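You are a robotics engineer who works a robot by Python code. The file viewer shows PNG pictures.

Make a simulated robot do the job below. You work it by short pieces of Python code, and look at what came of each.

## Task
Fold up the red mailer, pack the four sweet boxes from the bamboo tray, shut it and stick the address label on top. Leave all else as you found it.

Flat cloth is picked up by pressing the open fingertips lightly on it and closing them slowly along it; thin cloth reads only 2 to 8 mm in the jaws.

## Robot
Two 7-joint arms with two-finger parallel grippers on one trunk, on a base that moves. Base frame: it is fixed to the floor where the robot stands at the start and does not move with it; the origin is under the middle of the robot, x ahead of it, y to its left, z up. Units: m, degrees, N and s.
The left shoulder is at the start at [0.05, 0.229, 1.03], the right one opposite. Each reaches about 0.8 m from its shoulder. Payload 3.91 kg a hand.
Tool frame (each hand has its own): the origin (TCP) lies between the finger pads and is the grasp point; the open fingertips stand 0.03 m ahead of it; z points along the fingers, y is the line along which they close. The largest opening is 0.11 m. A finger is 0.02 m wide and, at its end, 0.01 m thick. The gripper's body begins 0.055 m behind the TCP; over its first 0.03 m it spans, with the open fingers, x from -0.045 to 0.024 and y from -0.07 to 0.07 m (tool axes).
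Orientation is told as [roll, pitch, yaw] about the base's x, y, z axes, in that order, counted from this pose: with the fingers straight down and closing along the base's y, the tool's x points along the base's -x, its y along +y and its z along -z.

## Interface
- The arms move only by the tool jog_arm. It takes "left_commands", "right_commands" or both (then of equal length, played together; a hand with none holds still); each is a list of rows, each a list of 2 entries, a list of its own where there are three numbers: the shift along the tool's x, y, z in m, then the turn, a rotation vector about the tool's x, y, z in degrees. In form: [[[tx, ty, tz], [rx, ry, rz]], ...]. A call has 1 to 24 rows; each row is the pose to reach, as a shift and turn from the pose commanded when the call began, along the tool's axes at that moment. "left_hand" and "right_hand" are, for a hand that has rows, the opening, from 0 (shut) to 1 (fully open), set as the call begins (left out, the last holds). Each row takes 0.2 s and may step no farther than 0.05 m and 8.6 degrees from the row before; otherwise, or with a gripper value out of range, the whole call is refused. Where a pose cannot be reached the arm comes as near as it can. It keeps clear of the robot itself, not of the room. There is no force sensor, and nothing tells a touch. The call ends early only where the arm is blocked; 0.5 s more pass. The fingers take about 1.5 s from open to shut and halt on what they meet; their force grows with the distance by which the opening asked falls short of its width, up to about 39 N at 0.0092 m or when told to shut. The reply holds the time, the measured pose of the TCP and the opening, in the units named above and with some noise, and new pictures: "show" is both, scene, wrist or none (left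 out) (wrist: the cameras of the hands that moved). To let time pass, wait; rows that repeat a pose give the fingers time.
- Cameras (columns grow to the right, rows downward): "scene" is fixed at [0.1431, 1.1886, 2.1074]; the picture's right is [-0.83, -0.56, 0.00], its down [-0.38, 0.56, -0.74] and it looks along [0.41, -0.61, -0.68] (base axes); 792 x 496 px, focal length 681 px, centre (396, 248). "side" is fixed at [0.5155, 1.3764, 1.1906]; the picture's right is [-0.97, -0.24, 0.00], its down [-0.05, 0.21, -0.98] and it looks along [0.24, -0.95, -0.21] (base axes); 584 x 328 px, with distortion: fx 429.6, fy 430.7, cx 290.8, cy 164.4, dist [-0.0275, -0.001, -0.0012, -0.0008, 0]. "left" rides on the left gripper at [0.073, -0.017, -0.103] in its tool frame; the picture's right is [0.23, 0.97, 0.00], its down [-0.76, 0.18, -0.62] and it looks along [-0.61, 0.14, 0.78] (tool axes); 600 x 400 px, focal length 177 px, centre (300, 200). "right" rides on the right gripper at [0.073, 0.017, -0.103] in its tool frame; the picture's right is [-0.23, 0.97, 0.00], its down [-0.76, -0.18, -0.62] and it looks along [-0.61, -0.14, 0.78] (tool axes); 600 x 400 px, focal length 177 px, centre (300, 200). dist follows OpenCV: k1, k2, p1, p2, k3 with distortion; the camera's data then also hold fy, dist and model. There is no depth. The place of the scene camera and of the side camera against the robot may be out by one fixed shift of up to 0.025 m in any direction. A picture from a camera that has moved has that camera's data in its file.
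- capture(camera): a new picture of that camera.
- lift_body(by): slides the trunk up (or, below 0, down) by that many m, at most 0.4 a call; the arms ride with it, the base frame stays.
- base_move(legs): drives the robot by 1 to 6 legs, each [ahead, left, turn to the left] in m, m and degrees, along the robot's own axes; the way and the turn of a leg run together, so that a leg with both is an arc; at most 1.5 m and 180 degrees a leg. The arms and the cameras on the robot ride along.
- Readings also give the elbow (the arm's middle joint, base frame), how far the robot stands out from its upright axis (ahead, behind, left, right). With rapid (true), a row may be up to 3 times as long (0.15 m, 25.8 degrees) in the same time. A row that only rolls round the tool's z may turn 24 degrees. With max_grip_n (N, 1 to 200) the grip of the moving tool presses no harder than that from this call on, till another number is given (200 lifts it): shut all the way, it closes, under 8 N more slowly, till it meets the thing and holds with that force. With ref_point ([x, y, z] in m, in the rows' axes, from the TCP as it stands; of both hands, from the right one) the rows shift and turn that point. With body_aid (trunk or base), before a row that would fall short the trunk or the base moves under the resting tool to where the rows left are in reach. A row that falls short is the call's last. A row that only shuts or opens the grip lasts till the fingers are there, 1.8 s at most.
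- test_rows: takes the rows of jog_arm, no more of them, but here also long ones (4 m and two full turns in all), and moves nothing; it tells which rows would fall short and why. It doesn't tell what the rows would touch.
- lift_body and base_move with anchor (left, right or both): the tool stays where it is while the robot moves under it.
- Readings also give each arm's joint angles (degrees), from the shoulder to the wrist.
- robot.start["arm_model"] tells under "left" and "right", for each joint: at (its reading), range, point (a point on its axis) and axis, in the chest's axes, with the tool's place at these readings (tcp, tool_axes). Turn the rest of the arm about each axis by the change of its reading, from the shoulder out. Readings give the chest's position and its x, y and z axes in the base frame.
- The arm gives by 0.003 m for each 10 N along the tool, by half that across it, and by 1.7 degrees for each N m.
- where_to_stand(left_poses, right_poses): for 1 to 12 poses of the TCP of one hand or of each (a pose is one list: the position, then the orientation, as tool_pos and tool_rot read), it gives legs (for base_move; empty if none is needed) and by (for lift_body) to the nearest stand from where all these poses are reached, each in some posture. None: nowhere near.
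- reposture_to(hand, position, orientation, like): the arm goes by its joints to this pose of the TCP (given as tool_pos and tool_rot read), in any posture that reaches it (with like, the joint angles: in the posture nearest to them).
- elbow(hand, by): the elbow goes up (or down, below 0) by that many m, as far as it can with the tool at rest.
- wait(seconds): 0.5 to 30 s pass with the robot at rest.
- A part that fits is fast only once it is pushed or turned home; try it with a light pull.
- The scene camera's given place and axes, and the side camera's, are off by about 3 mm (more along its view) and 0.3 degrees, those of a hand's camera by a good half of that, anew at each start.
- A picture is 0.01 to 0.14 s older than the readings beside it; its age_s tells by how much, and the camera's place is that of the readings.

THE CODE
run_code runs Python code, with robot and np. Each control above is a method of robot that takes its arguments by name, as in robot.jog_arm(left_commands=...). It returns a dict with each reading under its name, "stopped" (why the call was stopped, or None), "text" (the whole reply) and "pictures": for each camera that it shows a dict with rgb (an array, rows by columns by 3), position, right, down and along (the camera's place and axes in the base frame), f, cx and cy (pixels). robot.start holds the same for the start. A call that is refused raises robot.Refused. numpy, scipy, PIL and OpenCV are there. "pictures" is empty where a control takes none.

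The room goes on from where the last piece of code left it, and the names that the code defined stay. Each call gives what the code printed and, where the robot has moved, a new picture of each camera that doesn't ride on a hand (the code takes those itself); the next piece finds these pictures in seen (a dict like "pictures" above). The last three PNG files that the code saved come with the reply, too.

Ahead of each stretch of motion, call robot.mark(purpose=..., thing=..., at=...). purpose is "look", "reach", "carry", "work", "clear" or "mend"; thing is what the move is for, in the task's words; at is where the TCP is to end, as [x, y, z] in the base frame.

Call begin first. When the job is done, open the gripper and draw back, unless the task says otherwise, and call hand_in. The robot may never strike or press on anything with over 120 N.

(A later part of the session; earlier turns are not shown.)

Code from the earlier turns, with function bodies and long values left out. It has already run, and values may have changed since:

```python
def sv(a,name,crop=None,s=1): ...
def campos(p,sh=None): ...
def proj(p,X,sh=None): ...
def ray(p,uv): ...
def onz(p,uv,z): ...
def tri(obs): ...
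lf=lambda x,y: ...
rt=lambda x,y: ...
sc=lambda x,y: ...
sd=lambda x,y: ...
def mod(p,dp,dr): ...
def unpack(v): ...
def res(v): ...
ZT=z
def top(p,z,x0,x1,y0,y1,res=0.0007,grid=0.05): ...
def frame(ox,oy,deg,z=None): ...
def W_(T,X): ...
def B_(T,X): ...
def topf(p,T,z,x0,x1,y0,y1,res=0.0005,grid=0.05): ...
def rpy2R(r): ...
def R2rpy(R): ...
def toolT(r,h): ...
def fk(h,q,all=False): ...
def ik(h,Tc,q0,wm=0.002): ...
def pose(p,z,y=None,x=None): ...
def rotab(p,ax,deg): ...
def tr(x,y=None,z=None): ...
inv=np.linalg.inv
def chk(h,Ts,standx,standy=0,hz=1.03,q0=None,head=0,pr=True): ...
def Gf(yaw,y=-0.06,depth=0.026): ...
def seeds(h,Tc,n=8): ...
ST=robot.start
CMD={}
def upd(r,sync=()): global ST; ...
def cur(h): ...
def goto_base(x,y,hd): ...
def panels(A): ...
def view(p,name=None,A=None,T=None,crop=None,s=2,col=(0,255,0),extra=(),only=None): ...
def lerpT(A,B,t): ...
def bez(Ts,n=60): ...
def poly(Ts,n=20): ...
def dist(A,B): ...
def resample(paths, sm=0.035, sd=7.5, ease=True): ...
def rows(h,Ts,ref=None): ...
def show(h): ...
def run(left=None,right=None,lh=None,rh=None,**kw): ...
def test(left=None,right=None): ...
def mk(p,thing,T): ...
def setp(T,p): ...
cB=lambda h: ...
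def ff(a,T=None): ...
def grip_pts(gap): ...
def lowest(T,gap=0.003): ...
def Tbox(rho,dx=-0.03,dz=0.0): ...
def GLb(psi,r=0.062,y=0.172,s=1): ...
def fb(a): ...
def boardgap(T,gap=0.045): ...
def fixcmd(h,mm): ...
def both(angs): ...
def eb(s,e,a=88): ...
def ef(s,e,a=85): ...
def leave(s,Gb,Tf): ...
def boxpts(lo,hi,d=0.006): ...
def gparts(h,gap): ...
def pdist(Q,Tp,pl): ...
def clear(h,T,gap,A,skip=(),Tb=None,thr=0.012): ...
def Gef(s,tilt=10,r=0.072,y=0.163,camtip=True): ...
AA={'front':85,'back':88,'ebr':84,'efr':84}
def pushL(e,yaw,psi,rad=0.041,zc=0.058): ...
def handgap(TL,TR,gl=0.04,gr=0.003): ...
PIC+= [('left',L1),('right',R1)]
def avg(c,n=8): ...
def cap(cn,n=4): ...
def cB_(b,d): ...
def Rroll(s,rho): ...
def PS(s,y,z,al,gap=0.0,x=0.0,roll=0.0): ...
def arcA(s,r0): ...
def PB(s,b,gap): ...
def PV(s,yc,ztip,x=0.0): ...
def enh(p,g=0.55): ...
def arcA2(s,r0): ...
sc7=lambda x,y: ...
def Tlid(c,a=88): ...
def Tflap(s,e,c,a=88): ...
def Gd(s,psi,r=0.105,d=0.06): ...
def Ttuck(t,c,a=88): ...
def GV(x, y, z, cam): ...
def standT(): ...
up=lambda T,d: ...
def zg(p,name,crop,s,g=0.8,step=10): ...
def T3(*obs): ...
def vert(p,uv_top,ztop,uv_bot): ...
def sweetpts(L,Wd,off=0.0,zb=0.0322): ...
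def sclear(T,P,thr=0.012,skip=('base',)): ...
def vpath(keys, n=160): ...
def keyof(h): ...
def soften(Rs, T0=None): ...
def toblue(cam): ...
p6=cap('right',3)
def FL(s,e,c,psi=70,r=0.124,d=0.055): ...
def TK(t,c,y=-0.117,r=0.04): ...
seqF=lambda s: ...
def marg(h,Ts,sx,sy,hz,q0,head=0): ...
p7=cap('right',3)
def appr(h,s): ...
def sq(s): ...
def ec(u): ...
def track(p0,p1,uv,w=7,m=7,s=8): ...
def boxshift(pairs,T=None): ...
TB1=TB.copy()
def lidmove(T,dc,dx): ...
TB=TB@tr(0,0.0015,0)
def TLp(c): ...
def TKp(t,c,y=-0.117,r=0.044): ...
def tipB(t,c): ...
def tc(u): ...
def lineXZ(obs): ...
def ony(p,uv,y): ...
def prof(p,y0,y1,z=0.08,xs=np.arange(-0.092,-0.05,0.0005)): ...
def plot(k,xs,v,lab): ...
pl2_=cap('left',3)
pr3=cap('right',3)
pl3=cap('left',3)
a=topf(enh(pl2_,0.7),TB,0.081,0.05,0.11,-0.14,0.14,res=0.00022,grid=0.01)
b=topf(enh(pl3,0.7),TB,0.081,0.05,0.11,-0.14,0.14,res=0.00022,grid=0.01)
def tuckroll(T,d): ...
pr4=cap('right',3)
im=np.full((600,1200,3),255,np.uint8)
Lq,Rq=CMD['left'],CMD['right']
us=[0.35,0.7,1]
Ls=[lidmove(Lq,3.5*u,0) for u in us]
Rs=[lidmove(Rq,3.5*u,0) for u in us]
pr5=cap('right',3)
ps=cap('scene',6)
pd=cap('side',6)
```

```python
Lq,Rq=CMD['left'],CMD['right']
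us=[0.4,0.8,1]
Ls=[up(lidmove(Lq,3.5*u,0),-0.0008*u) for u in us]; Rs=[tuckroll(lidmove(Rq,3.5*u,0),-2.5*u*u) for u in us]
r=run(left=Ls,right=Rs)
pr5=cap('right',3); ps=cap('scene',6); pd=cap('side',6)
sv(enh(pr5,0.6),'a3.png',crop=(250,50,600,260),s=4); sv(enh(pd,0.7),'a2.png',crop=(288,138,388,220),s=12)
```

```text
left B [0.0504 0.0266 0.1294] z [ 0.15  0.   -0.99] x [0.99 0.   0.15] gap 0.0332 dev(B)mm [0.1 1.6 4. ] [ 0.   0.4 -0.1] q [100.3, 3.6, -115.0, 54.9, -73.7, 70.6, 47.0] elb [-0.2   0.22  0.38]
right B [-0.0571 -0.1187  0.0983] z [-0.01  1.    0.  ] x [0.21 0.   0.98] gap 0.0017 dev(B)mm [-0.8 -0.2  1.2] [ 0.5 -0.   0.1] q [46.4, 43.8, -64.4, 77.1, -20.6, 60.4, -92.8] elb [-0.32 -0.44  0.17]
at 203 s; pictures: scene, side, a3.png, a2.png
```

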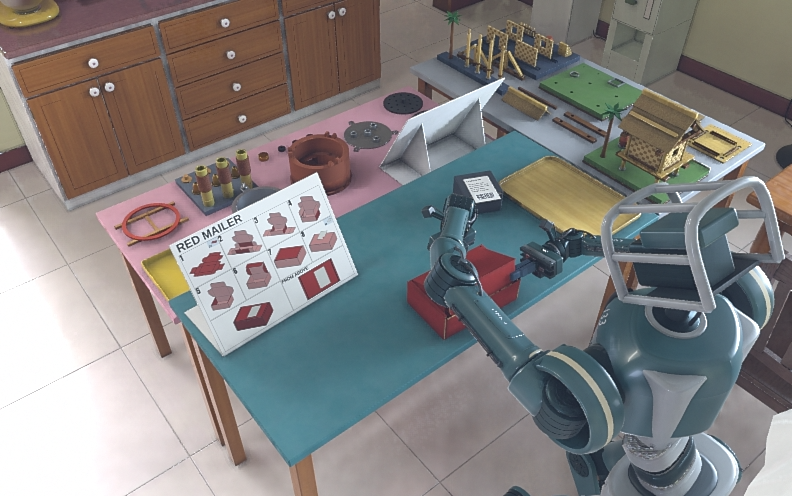

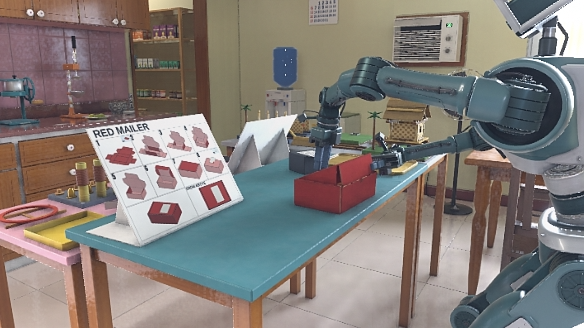

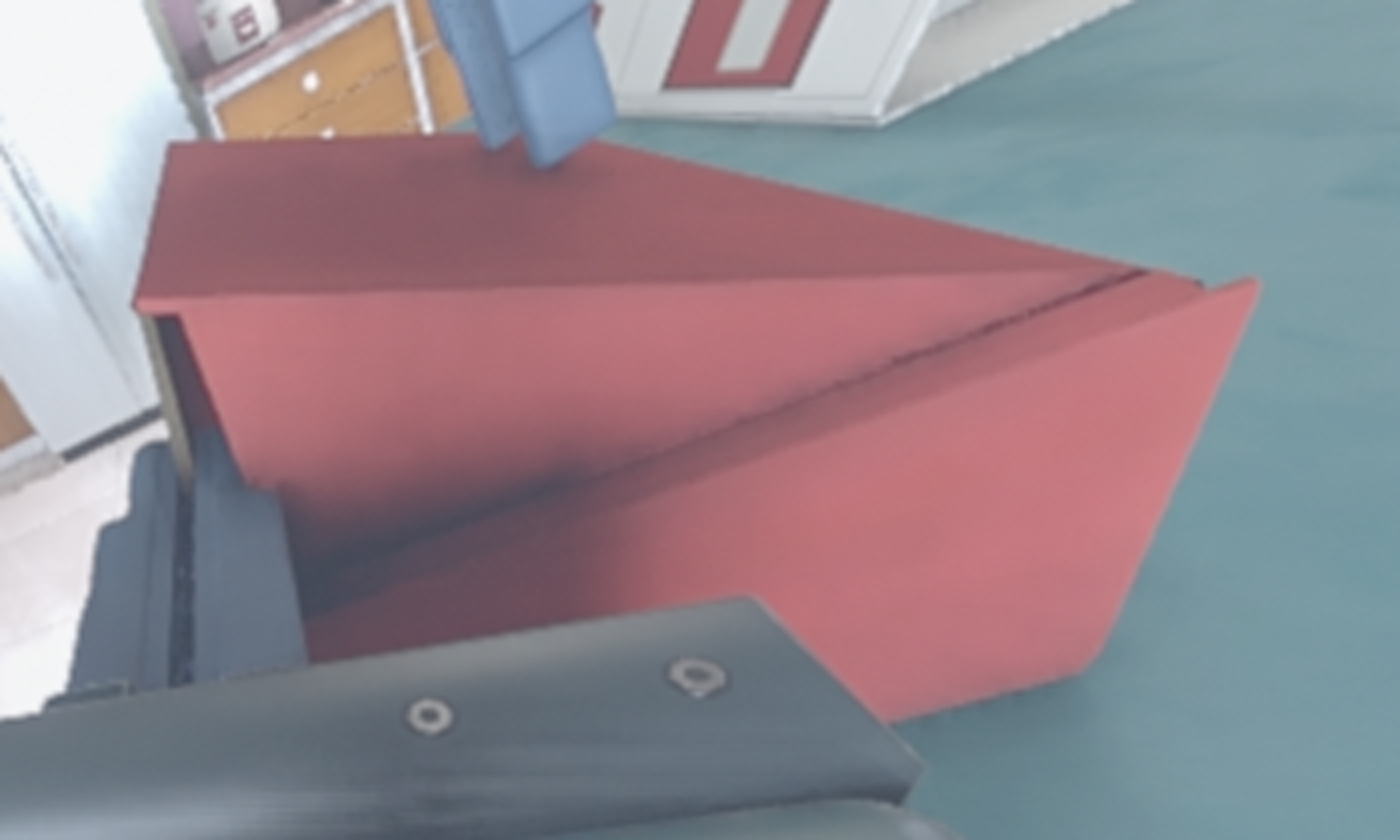

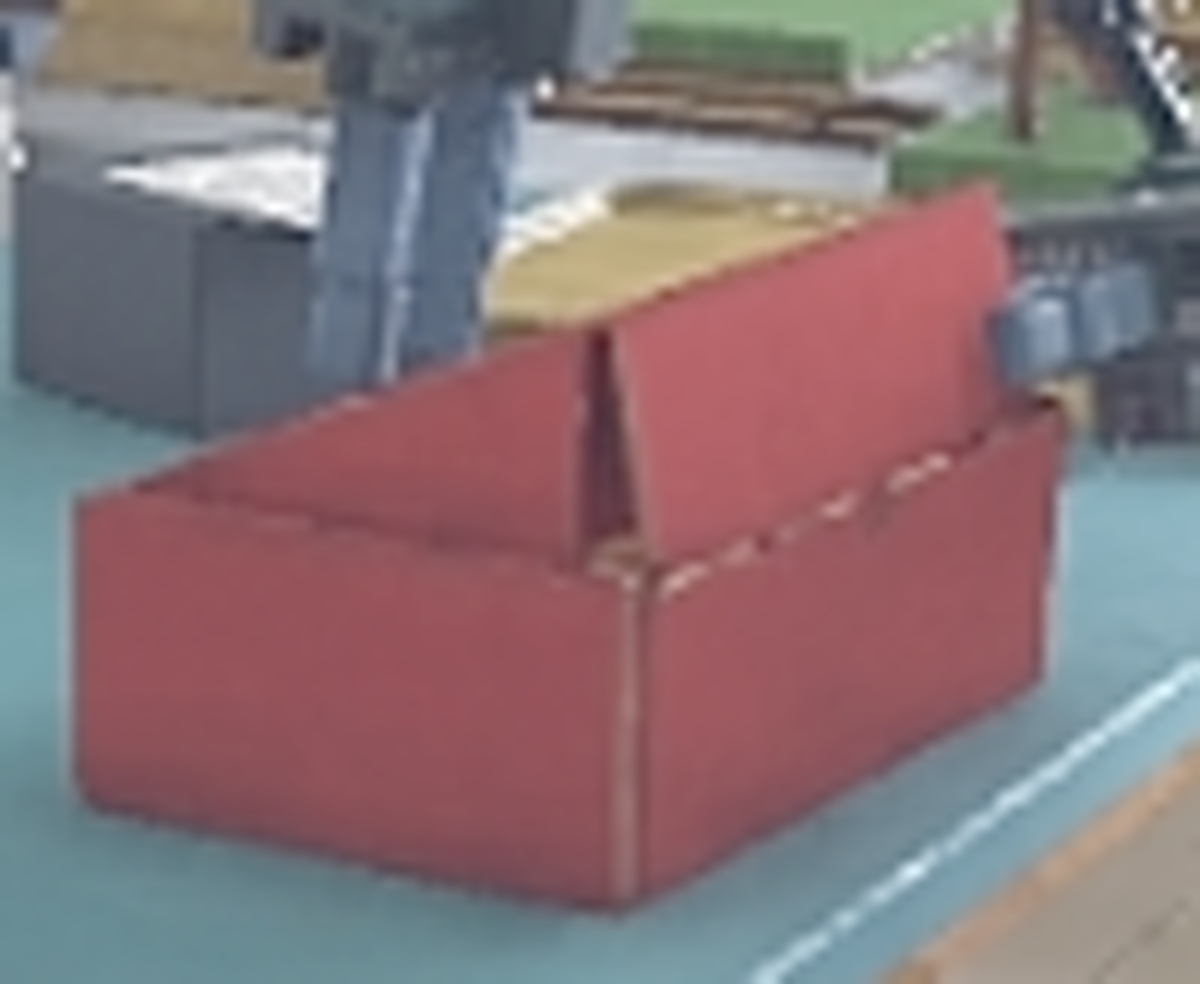

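```python
Rq=CMD['right']@tr(0,-0.002,0); Lq=up(CMD['left'],0.001)
Rs=[Rq,Rq,Rq,Rq@tr(0,0,-0.006),Rq@tr(0,0,-0.018),Rq@tr(0,0,-0.036),Rq@tr(0,0,-0.046)]
mk('clear','tuck flap of the red mailer',Rs[-1])
r=run(left=[Lq]*len(Rs),right=Rs,rh=0.075)
pr5=cap('right',3); pl5=cap('left',3); pd=cap('side',6)
sv(enh(pr5,0.6),'a3.png',crop=(200,30,600,260),s=3); sv(enh(pd,0.7),'a2.png',crop=(288,138,388,220),s=12)
```

```text
left B [0.0492 0.0268 0.1279] z [ 0.15 -0.01 -0.99] x [0.99 0.   0.15] gap 0.0332 dev(B)mm [-1.1  1.8  1.5] [-0.3  0.  -0.1] q [100.2, 3.6, -114.9, 54.9, -73.5, 70.8, 46.8] elb [-0.2   0.22  0.38]
right B [-0.059  -0.1652  0.0983] z [0. 1. 0.] x [ 0.21 -0.    0.98] gap 0.0076 dev(B)mm [-0.8 -0.7  0.8] [-0.2  0.1  0.1] q [45.1, 47.9, -62.3, 75.5, -19.3, 65.8, -93.7] elb [-0.33 -0.46  0.18]
at 205 s; pictures: scene, side, a3.png, a2.png
```

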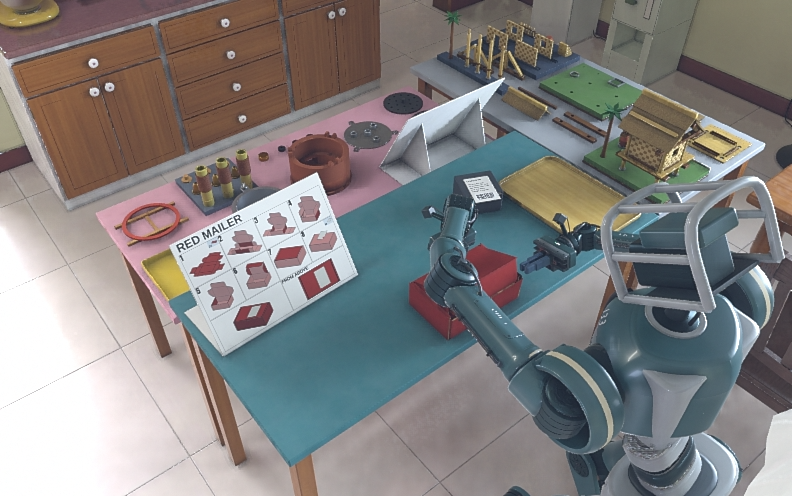

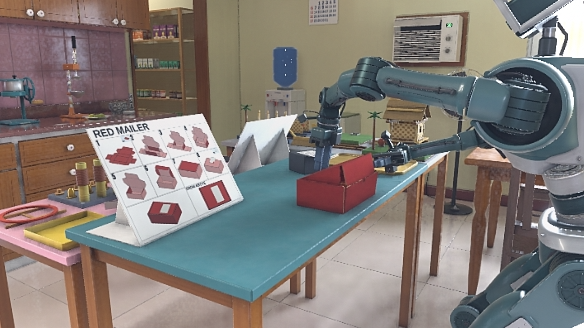

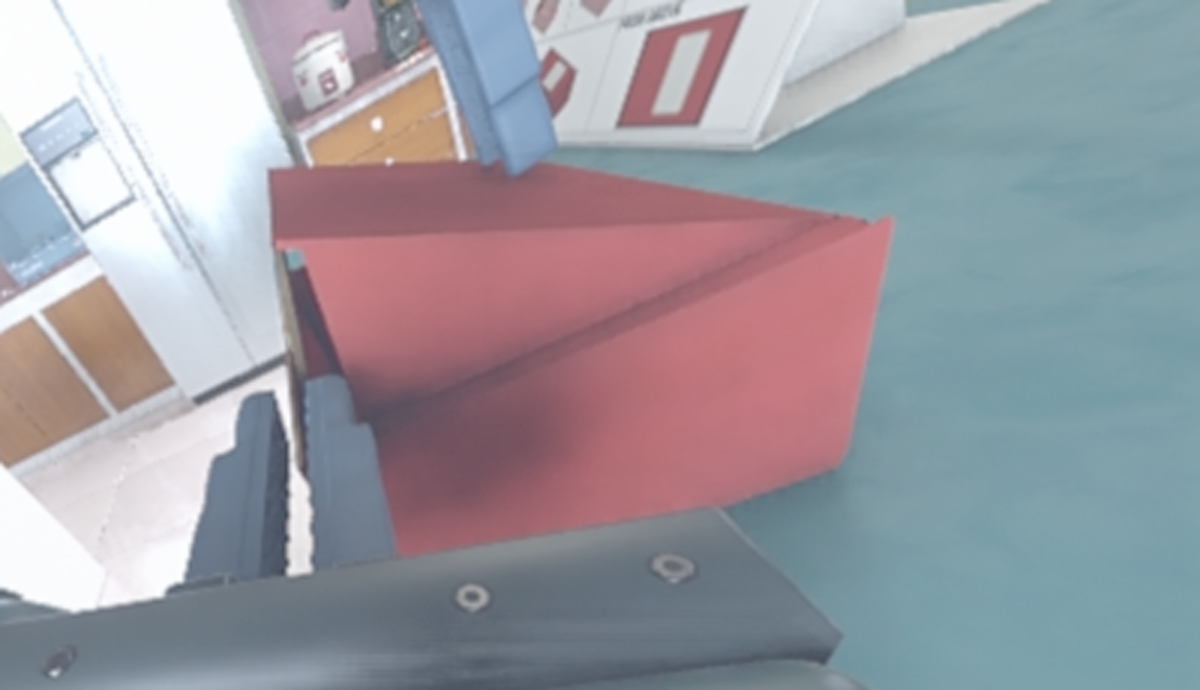

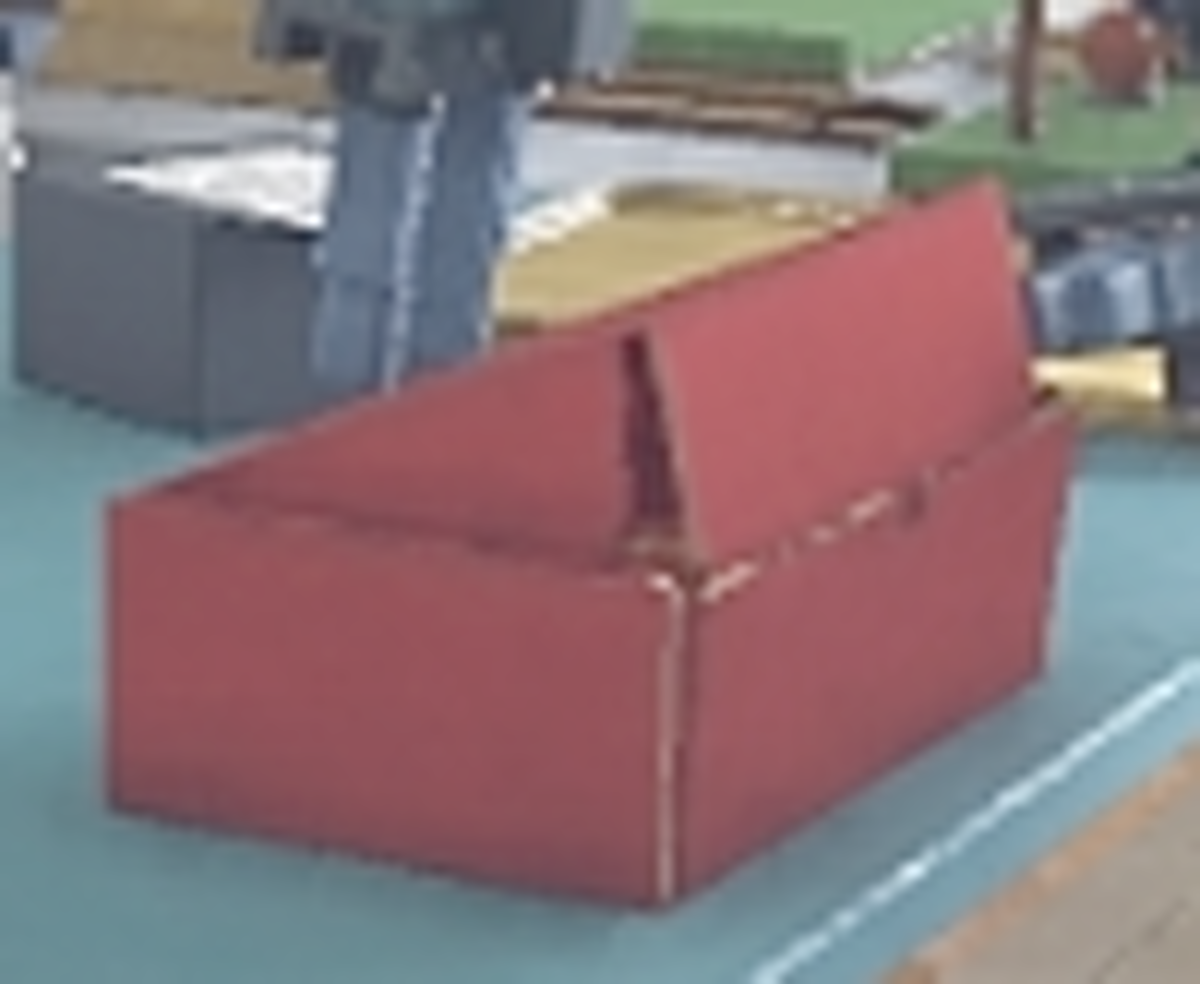

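```python
sv(topf(enh(pl5,0.7),TB,0.081,0.03,0.12,-0.16,0.14,res=0.00024,grid=0.01),'a2.png'); sv(enh(pl5,0.6),'a1.png',s=2)
print('lid FR',np.round(ony(pr5,(200+272/3,30+238/3),-0.117),4))
```

```text
lid FR [-0.0462 -0.117   0.1418]
at 205 s; pictures: a2.png, a1.png
```

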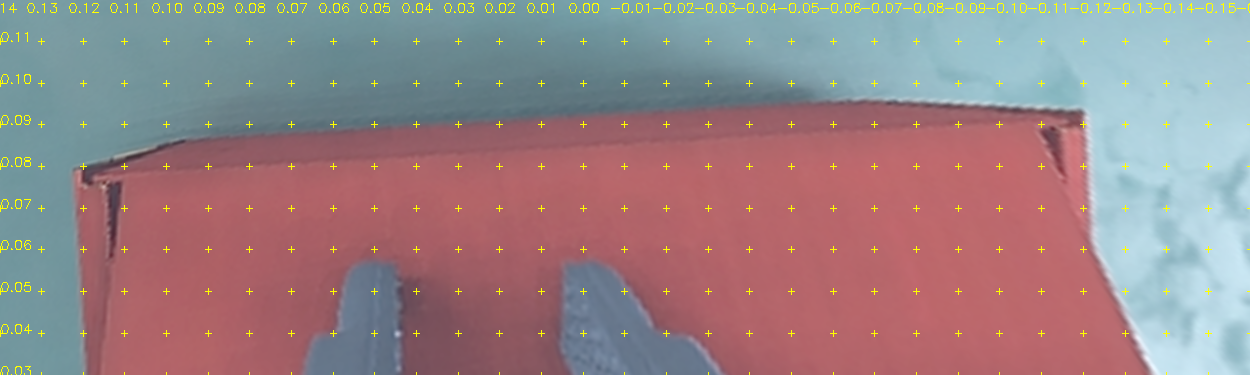

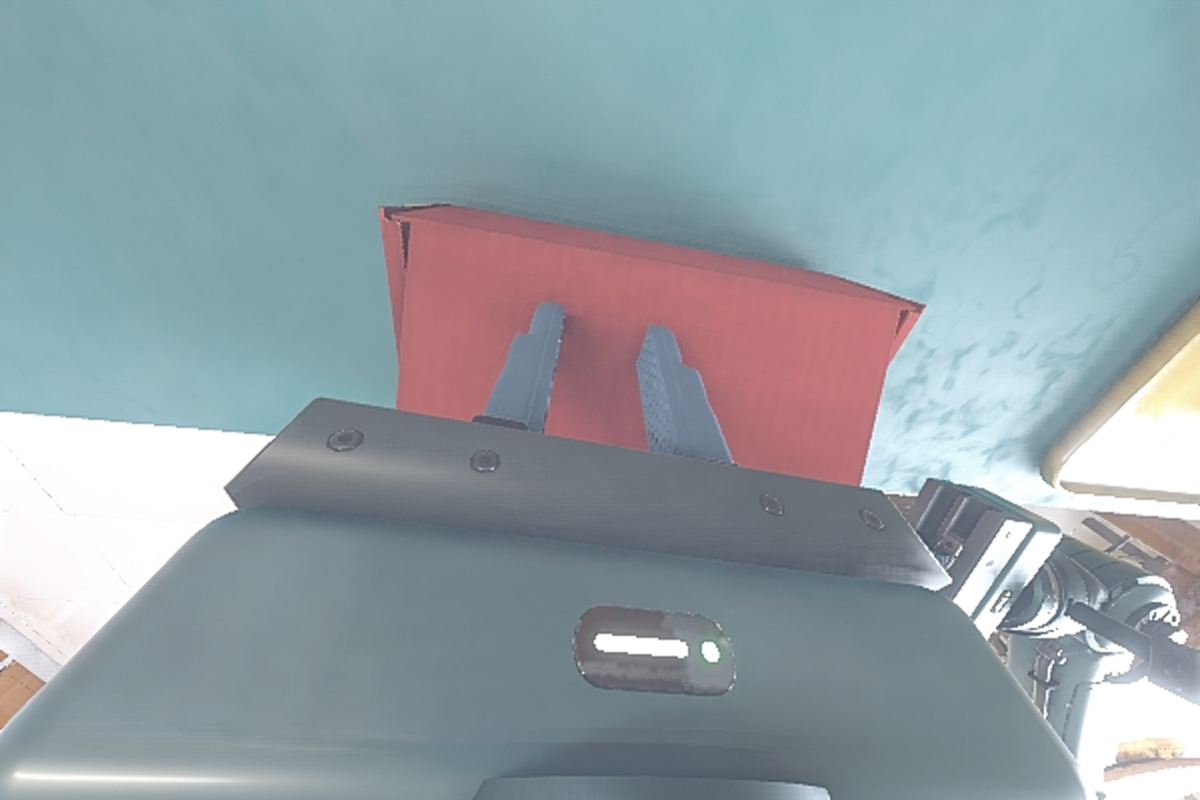

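```python
TB=TB@frame(0.0075,-0.004,3.3,0); AA.update(back=90.5,front=88)
HG=np.array([0.0755,0,0.080])
Lq=CMD['left']; cp=B_(TB,W_(cur('left'),np.array([-0.0095,0,0.0295]))); print(cp)
def pressrow(u,ang=24,extra=0.0035):
    d=W_(rotab(HG,[0,-1,0],ang*u),cp)-cp+np.array([0,0,-extra*min(1,2*u)])
    return tr(TB[:3,:3]@d)@Lq
Ls=[pressrow(u) for u in(0.08,0.22,0.38,0.54,0.7,0.85,0.95,1)]
print(np.round((inv(TB)@Ls[-1])[:3,3],4))
mk('work','lid of the red mailer',Ls[-1])
r=run(left=Ls)
pr5=cap('right',3); pl5=cap('left',3); pd=cap('side',6)
sv(enh(pr5,0.6),'a3.png',crop=(200,30,600,260),s=3); sv(enh(pd,0.7),'a2.png',crop=(288,138,388,220),s=12); sv(enh(pl5,0.6),'a1.png',s=2)
```

```text
[0.0383696  0.02846755 0.09736963]
[0.0405 0.0265 0.1063]
left B [0.0399 0.0275 0.1095] z [ 0.15 -0.01 -0.99] x [ 0.99 -0.06  0.15] gap 0.0335 dev(B)mm [-0.6  1.   3.2] [-0.2  0.1 -0.1] q [98.8, 3.8, -115.7, 56.1, -74.6, 68.9, 48.1] elb [-0.19  0.24  0.37]
at 206 s; pictures: scene, side, a3.png, a2.png, a1.png
```

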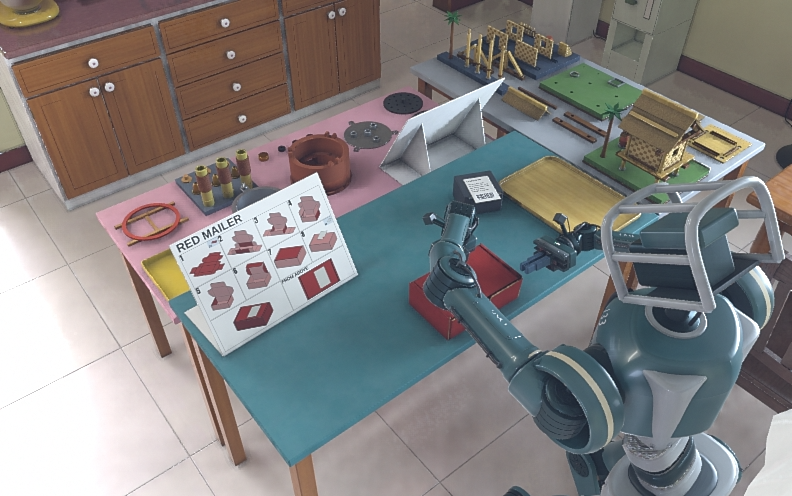

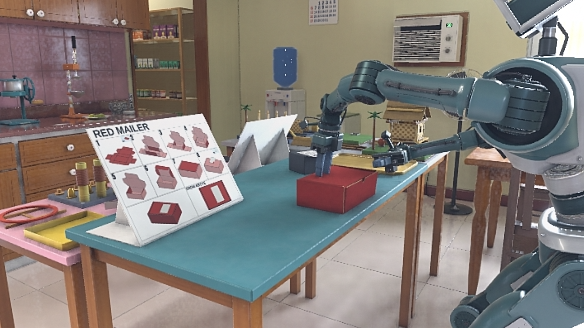

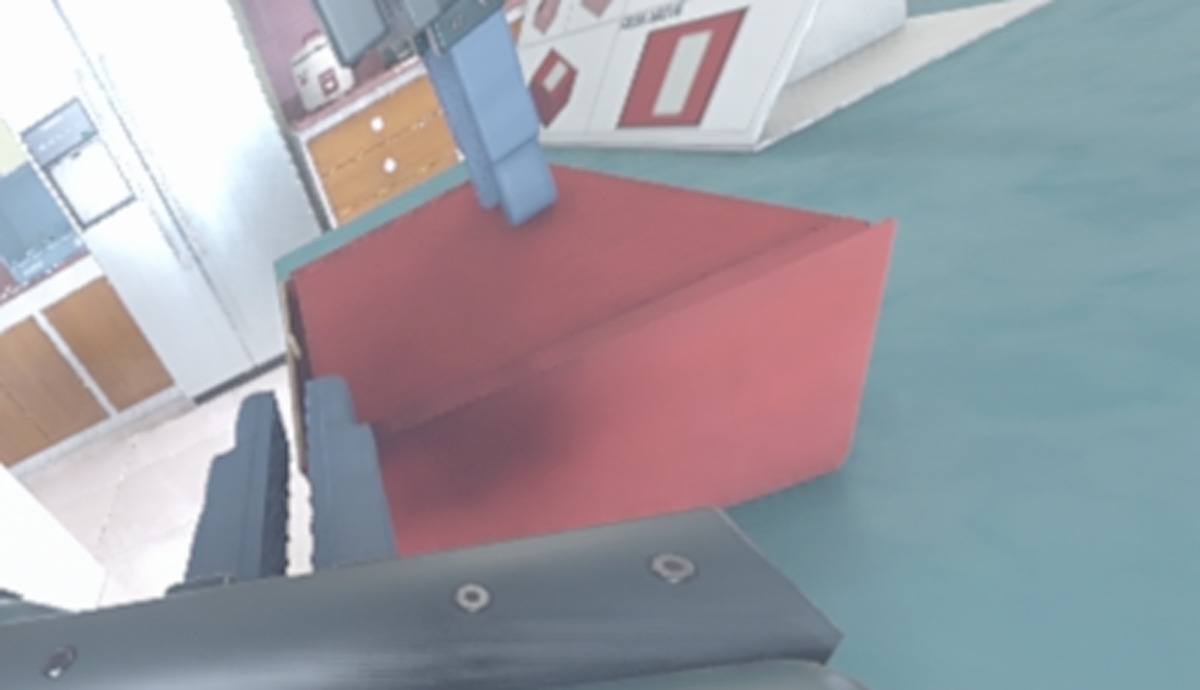

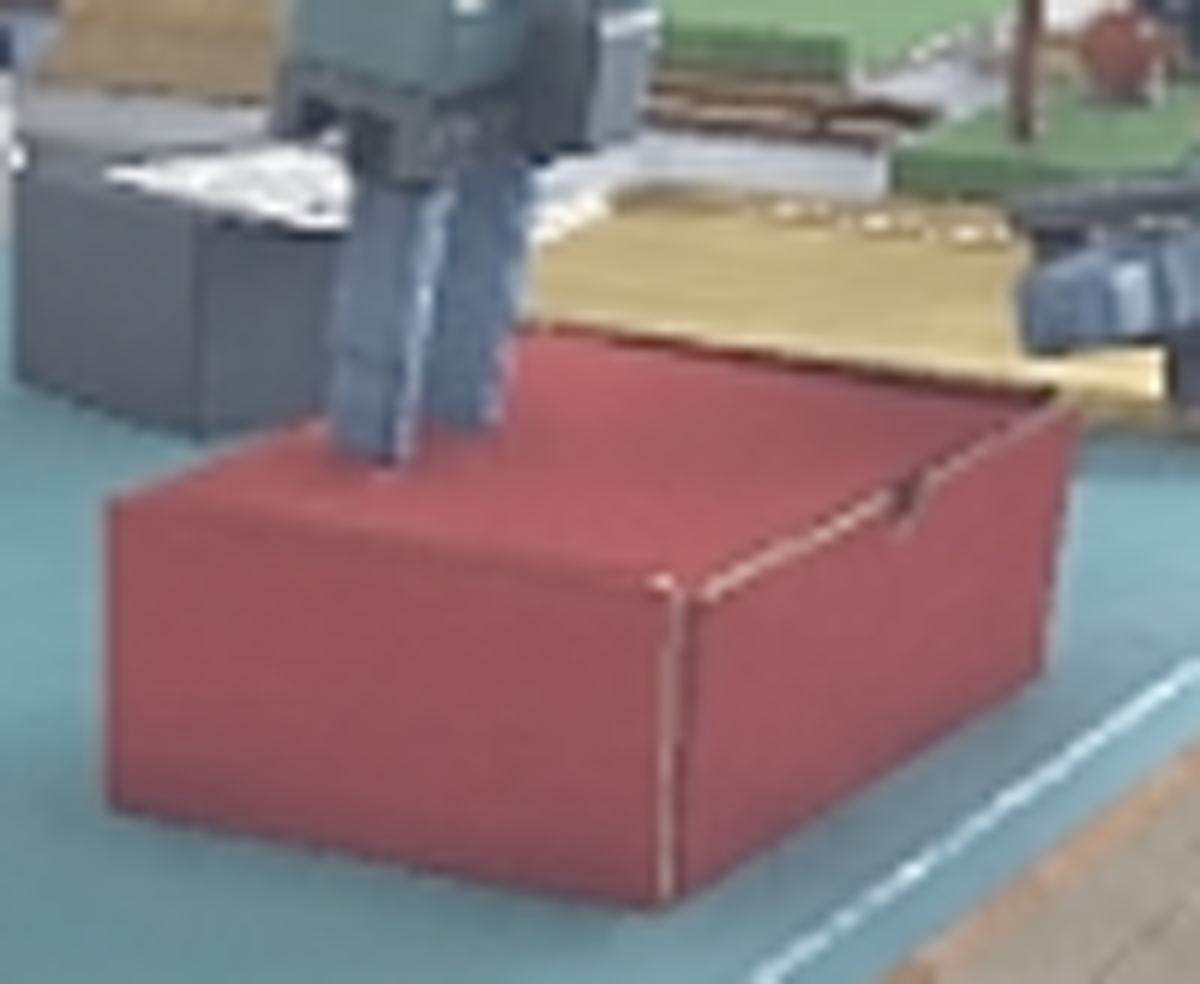

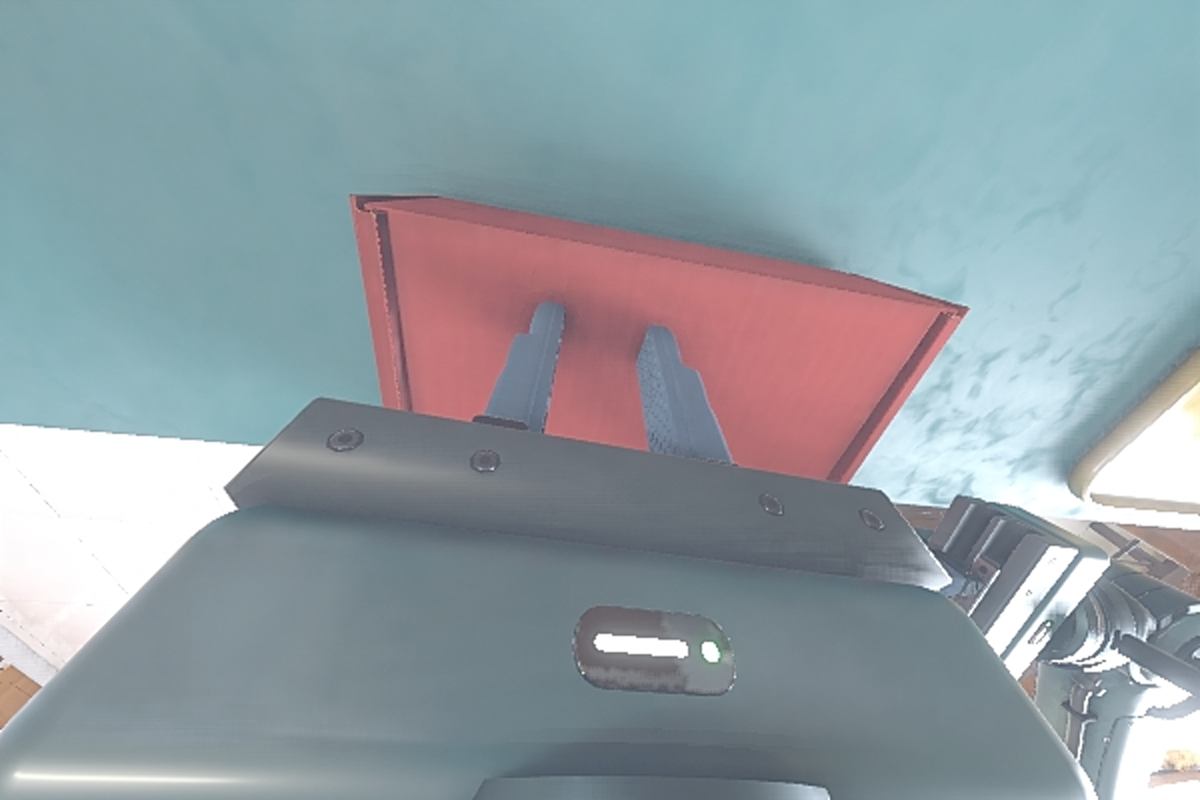

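```python
rs=[p for c,p in PIC if c=='right']
cand=[(i,np.round(B_(TB,p['position']),3),np.round(proj(p,W_(TB1,[0.305,-0.283,0.068]))[0]), round(float((W_(TB1,[0.305,-0.283,0.068])-p['position'])@p['along']),3)) for i,p in enumerate(rs)]
for c in cand:
    if c[3]>0.05 and 0<c[2][0]<620 and 0<c[2][1]<400: print(c)
zg(p7,'a1.png',(450,115,600,225),8,g=0.7); zg(p6,'a2.png',(440,190,600,340),7,g=0.7); zg(cap('scene',8),'a3.png',(445,162,512,220),16,g=0.8,step=5)
```

```text
(11, array([-0.119, -0.163,  0.239]), array([252., 337.]), 0.334)
(12, array([-0.119, -0.108,  0.222]), array([255., 313.]), 0.366)
(13, array([-0.116, -0.087,  0.157]), array([245., 347.]), 0.324)
(14, array([-0.115, -0.095,  0.16 ]), array([249., 344.]), 0.324)
(15, array([-0.117, -0.096,  0.163]), array([252., 340.]), 0.331)
(16, array([-0.115, -0.096,  0.154]), array([250., 345.]), 0.323)
(17, array([-0.117, -0.092,  0.156]), array([248., 347.]), 0.324)
(21, array([-0.106,  0.057,  0.14 ]), array([171., 360.]), 0.33)
(22, array([-0.069, -0.568,  0.174]), array([552., 297.]), 0.24)
(23, array([-0.064, -0.534,  0.148]), array([546., 321.]), 0.221)
(25, array([-0.109, -0.017,  0.139]), array([206., 357.]), 0.321)
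(27, array([-0.019,  0.079,  0.151]), array([562., 324.]), 0.244)
(28, array([ 0.066, -0.444,  0.14 ]), array([523., 286.]), 0.151)
(29, array([-0.016,  0.075,  0.165]), array([549., 312.]), 0.253)
(30, array([-0.027, -0.165,  0.37 ]), array([524., 175.]), 0.267)
(32, array([ 0.074, -0.131,  0.323]), array([485., 221.]), 0.242)
(34, array([-0.128, -0.112,  0.234]), array([369.,  16.]), 0.304)
at 206 s; pictures: a1.png, a2.png, a3.png
```

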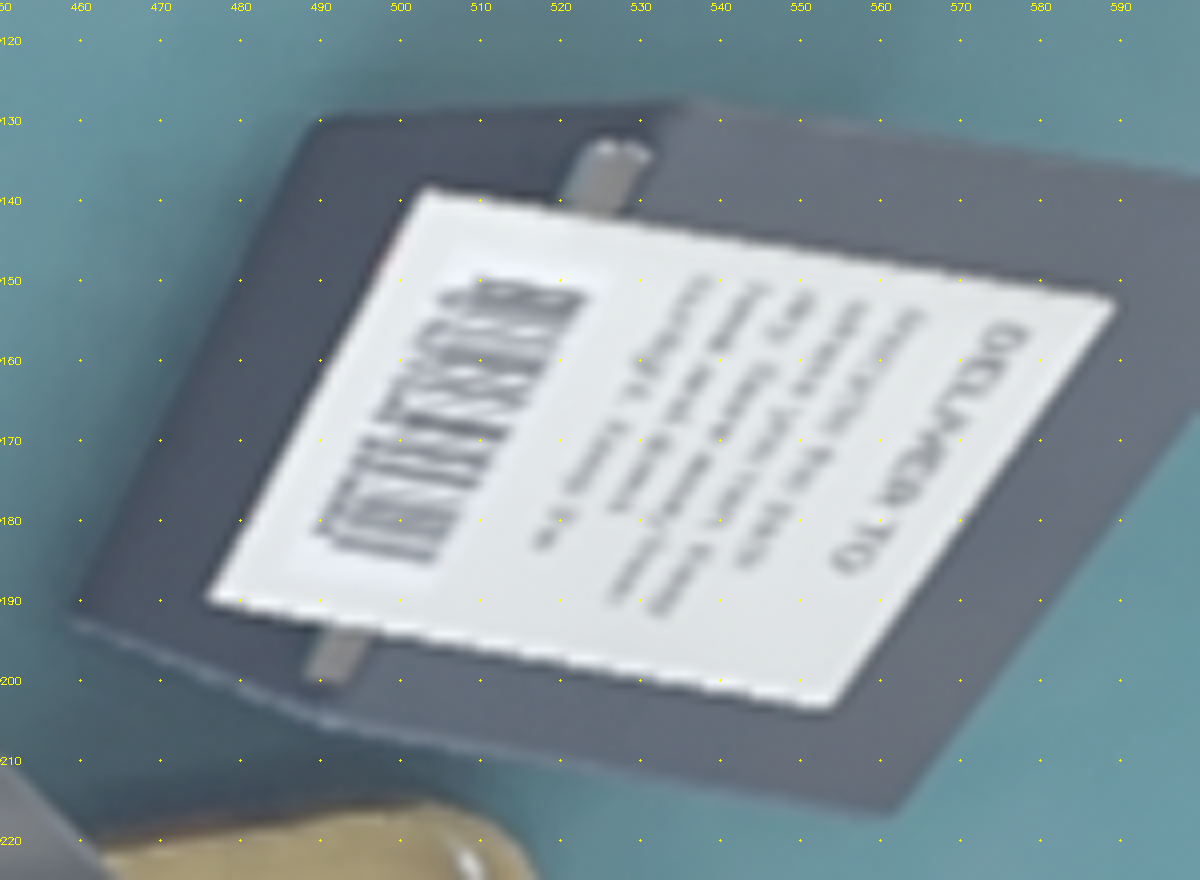

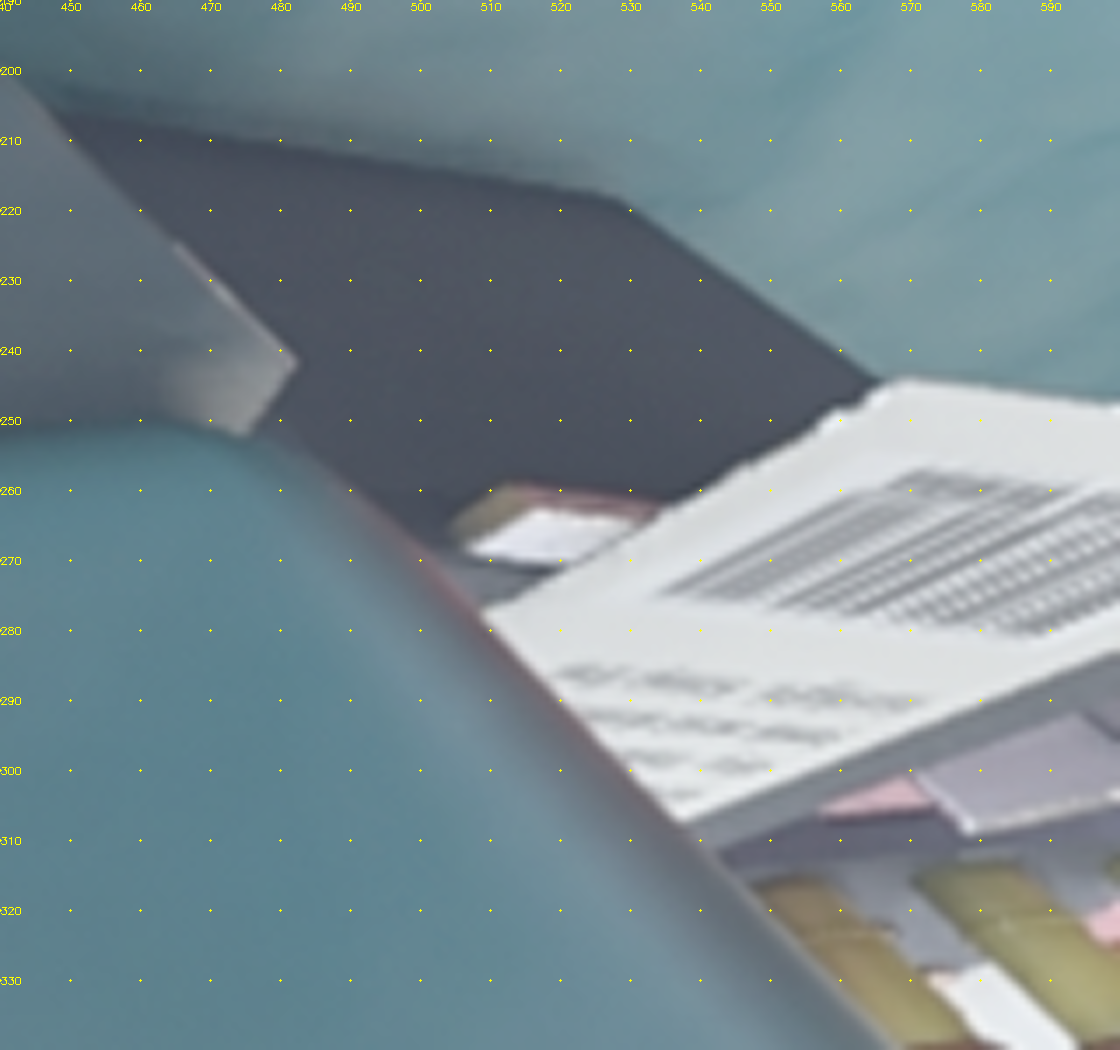

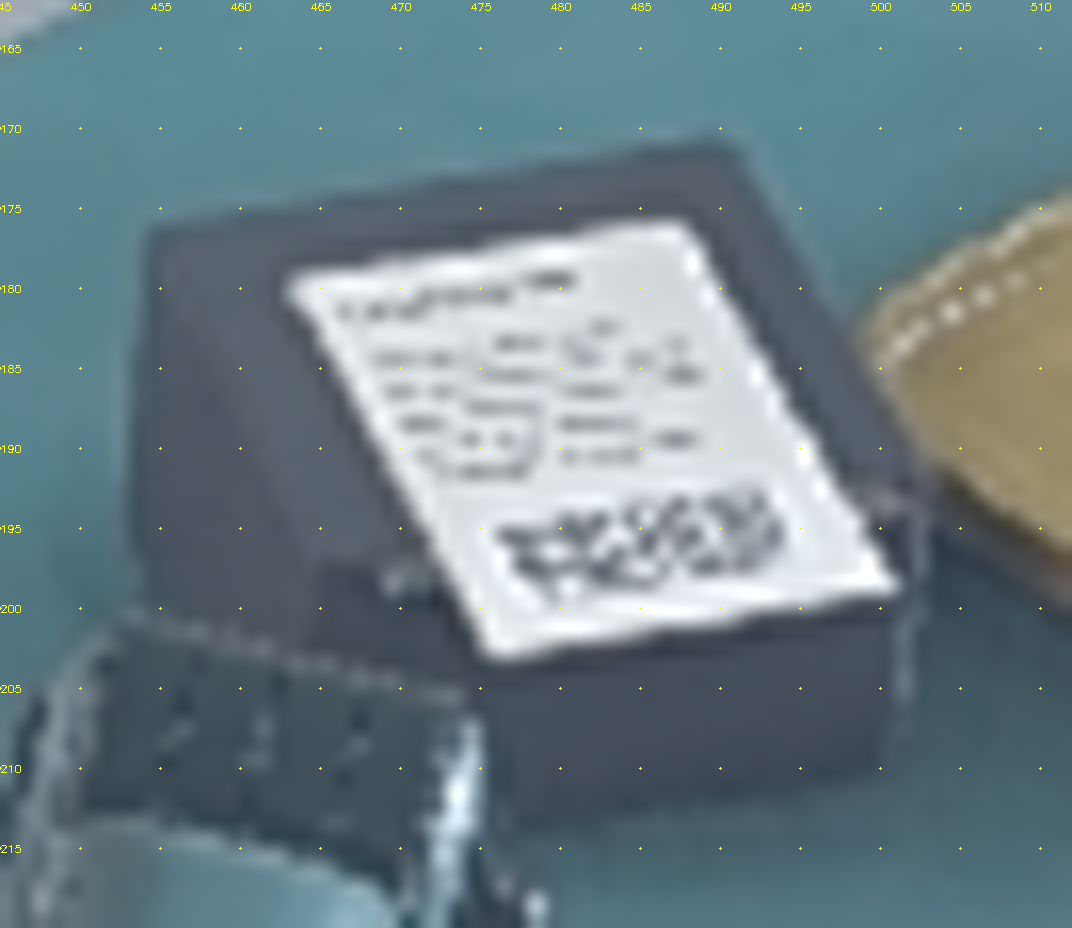

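```python
ps=[p for c,p in PIC if c=='scene'][-1]; p32=rs[32]
zg(p32,'a1.png',(430,155,600,275),7,g=0.7)
NL=[(p7,(502.8,138.4)),(ps,(475.3,203.2))]; NR=[(p7,(475.5,190)),(ps,(501.2,199)),(p6,(567.5,243.8))]
FLc=[(p7,(589.5,152.6)),(ps,(462.5,179.3))]; FRc=[(p7,(554,203.7)),(ps,(487.8,175.6))]
for n,o in(('NL',NL),('NR',NR),('FL',FLc),('FR',FRc)): print(n,*T3(*o))
print('NR wrist only',T3(NR[0],NR[2]))
print('block top near L',T3((p7,(535,127.7)),(ps,(464.8,197))),'far R',T3((p7,(561.5,217)),(ps,(490.8,170.8))),'near R',T3((p7,(490,205)),(ps,(502.7,193.5))))
print('lip',T3((p7,(488,200)),(p6,(512,259.5))),T3((p7,(493,200.5)),(p6,(506.5,268.5))))
for uv in((489,130),(458.3,192.3)): print('bottom',np.round(B_(TB,onz(p7,uv,0.7805)),4))
```

```text
NL [ 0.216  -0.2275  0.0753] [array([-0.7,  0.1]), array([-0.2, -0.4])]
NR [ 0.1891 -0.3016  0.0713] [array([-0.5,  1. ]), array([-1. , -0.1]), array([ 1.1, -0.7])]
FL [ 0.3232 -0.2733  0.0741] [array([0.4, 0. ]), array([0. , 0.1])]
FR [ 0.2831 -0.3378  0.0838] [array([-0.2, -0. ]), array([-0. , -0.2])]
NR wrist only (array([ 0.1906, -0.3005,  0.0705]), [array([0.2, 0.1]), array([ 0. , -0.4])])
block top near L (array([ 0.2553, -0.2229,  0.0737]), [array([ 0.2, -0. ]), array([0., 0.])]) far R (array([ 0.2965, -0.3626,  0.0831]), [array([-0.3, -0.1]), array([-0. , -0.2])]) near R (array([ 0.2148, -0.3342,  0.0635]), [array([-1.9,  0.1]), array([-0.8, -1.1])])
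lip (array([ 0.2087, -0.3214,  0.0688]), [array([-0.9, -0.3]), array([-0.1,  1.6])]) (array([ 0.2153, -0.3234,  0.0707]), [array([-0.1, -0. ]), array([-0. ,  0.2])])
bottom [ 0.2583 -0.2239 -0.0015]
bottom [ 0.2129 -0.3314 -0.0015]
at 206 s; pictures: a1.png
```

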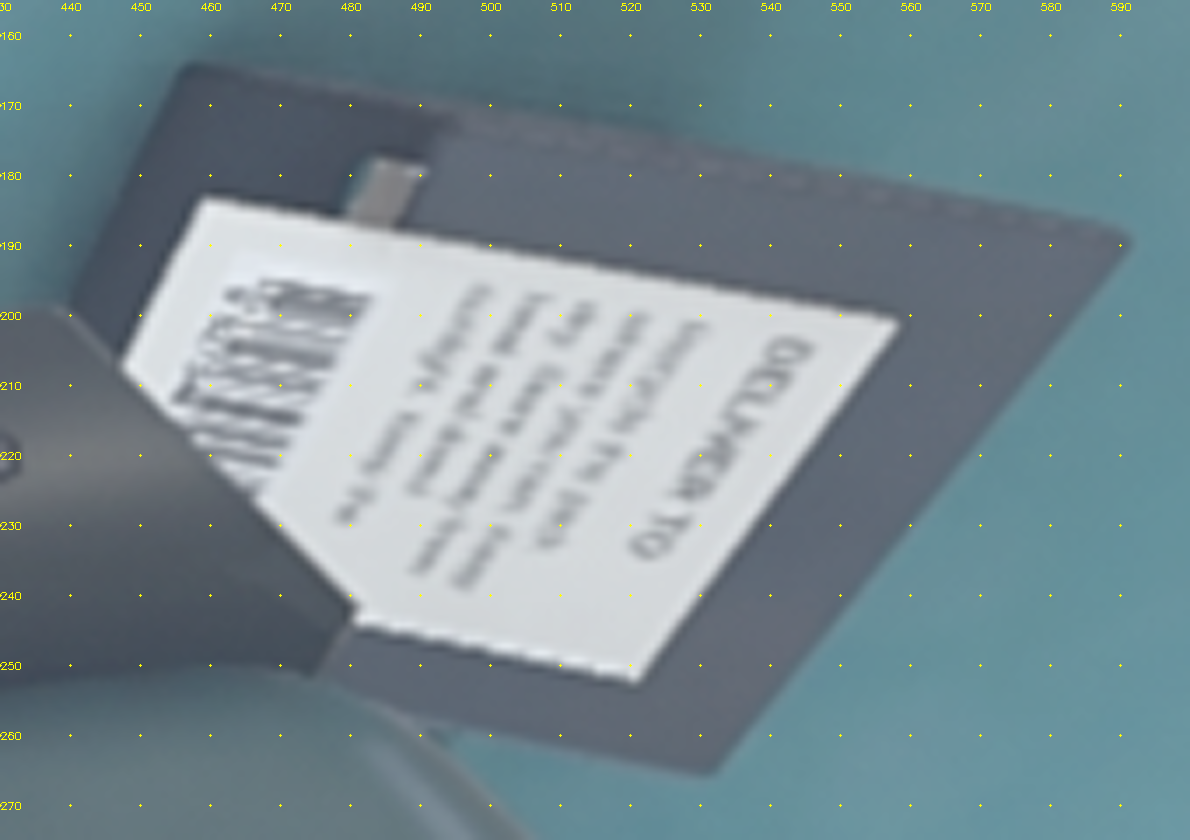

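```python
zl=0.0708
C7=np.array([B_(TB,onz(p7,uv,ZT+zl)) for uv in((502.8,138.4),(475.5,190),(554,203.7),(589.5,152.6))])
C32=np.array([B_(TB,onz(p32,uv,ZT+zl)) for uv in((458.8,183.2),(521,252.5),(558.7,200.8))])
print(np.round(C7,4)); print(np.round(C32,4))
ax=(C7[2]+C7[3]-C7[0]-C7[1])/2; hdg=np.degrees(np.arctan2(ax[1],ax[0])); print('len',np.linalg.norm(ax),'w',np.linalg.norm(C7[0]-C7[1]),'hd',hdg)
o=(C7[0]+C7[1])/2; TLab=TB@frame(o[0],o[1],hdg,zl)
for nm,p,uv in(('lip front L',p32,(479,186.3)),('lip back L',p32,(486.5,187.7)),('lip L end',p32,(483.5,177.5)),('block near L',p32,(494,171.5)),('block far L',p32,(592,189)),('block far R',p32,(532,265.7))): print(nm,np.round(B_(TLab,onz(p,uv,ZT+zl)),4))
print(np.round(inv(TB)@TLab,3)); st=inv(TB)@standT(); hd=np.degrees(np.arctan2(st[1,0],st[0,0])); print(st[:3,3],hd,ST['chest position'])
def LG(pitch,ov=0.018,side=1,yaw=0,y=0.0):
    a=np.radians(pitch); T=pose([0,0,0],[np.cos(a),0,-np.sin(a)],x=[0,side,0])
    return TLab@tr(ov,y,0)@rotab([0,0,0],[0,0,1],yaw)@T@tr(0,0,-0.03)
q0=np.array(ST['right_joint angles'])
for side in(1,-1):
  for pitch in(0,8,15,25):
    T=LG(pitch,side=side); Tb=inv(TB)@T
    print(side,pitch,np.round(Tb[:3,3],3),'low',lowest(Tb,0.03),clear('right',T,0.03,dict(AA,lid=91,tuck=90),thr=0.04),end=' '); chk('right',[Tb],st[0,3],st[1,3],1.11,q0,hd)
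```

```text
[[ 0.2207 -0.2285  0.0708]
 [ 0.1901 -0.3002  0.0708]
 [ 0.2975 -0.3459  0.0708]
 [ 0.3268 -0.2743  0.0708]]
[[ 0.2223 -0.2289  0.0708]
 [ 0.2991 -0.3465  0.0708]
 [ 0.3291 -0.2742  0.0708]]
len 0.11616237002943205 w 0.07797288673754249 hd -23.20016465852603
lip front L [0.0257 0.0399 0.    ]
lip back L [0.0346 0.0398 0.    ]
lip L end [0.0253 0.0515 0.    ]
block near L [0.0329 0.0607 0.    ]
block far L [0.1405 0.0599 0.    ]
block far R [ 0.1419 -0.0551  0.    ]
[[ 0.919  0.394  0.     0.205]
 [-0.394  0.919  0.    -0.264]
 [ 0.     0.     1.     0.071]
 [ 0.     0.     0.     1.   ]]
[-0.56039055  0.01741139  0.        ] -1.8233477396638886 [0.1588, 0.2766, 1.112]
1 0 [ 0.194 -0.26   0.071] low [ 0.126 -0.279  0.008] ['body-back 32', 'body-lid 20', 'body-efr 29', 'body-ebr 12', 'body-dr 20', 'body-or 8', 'body-sr 8', 'body-ir 13', 'body-table 13', 'cam-back 30', 'cam-lid 32', 'cam-ebr 29', 'cam-dr 33', 'cam-or 27', 'cam-sr 29', 'cam-ir 33'] [  63   12  -84   33  -37  -48 -150] err 0.0000 elbowB [-0.25 -0.27  0.19]
1 8 [ 0.195 -0.26   0.075] low [ 0.119 -0.276  0.02 ] ['body-back 34', 'body-lid 25', 'body-efr 32', 'body-ebr 21', 'body-dr 26', 'body-or 13', 'body-sr 12', 'body-ir 18', 'body-table 26', 'cam-back 35', 'cam-lid 38', 'cam-ebr 36', 'cam-dr 38', 'cam-or 32', 'cam-sr 35', 'cam-ir 38'] [  69   16  -95   41  -15  -49 -157] err 0.0000 elbowB [-0.24 -0.29  0.22]
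1 15 [ 0.195 -0.26   0.079] low [ 0.114 -0.274  0.032] ['body-lid 39', 'body-ebr 36', 'body-dr 39', 'body-or 29', 'body-sr 29', 'body-ir 33', 'body-table 37'] [  69   -4  -72    2  -27  -30 -165] err 0.0276 elbowB [-0.23 -0.18  0.23]
1 25 [ 0.197 -0.261  0.083] low [ 0.208 -0.279  0.049] [] [  80   17 -108   44 -157   44    5] err 0.0001 elbowB [-0.22 -0.29  0.27]
-1 0 [ 0.194 -0.26   0.071] low [ 0.162 -0.197  0.008] ['body-back 32', 'body-lid 20', 'body-efr 29', 'body-ebr 13', 'body-dr 20', 'body-or 8', 'body-sr 8', 'body-ir 13', 'body-table 13', 'cam-table 33'] [  51  -13   33   33   21   20 -143] err 0.0001 elbowB [-0.27 -0.16  0.15]
-1 8 [ 0.195 -0.26   0.075] low [ 0.154 -0.193  0.02 ] ['body-back 34', 'body-lid 25', 'body-efr 32', 'body-ebr 21', 'body-dr 25', 'body-or 13', 'body-sr 13', 'body-ir 18', 'body-table 26'] [  59  -23   65   41  -18    9 -133] err 0.0001 elbowB [-0.26 -0.12  0.18]
-1 15 [ 0.195 -0.26   0.079] low [ 0.149 -0.191  0.032] ['body-lid 39', 'body-ebr 36', 'body-dr 39', 'body-or 29', 'body-sr 29', 'body-ir 32', 'body-table 37'] [ 52   8 -33  44 -37 -40 -17] err 0.0000 elbowB [-0.27 -0.25  0.15]
-1 25 [ 0.197 -0.261  0.083] low [ 0.218 -0.256  0.049] [] [ 56   9 -35  44 -18 -46 -31] err 0.0000 elbowB [-0.25 -0.26  0.17]
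at 206 s; pictures: none, as the robot has not moved
```

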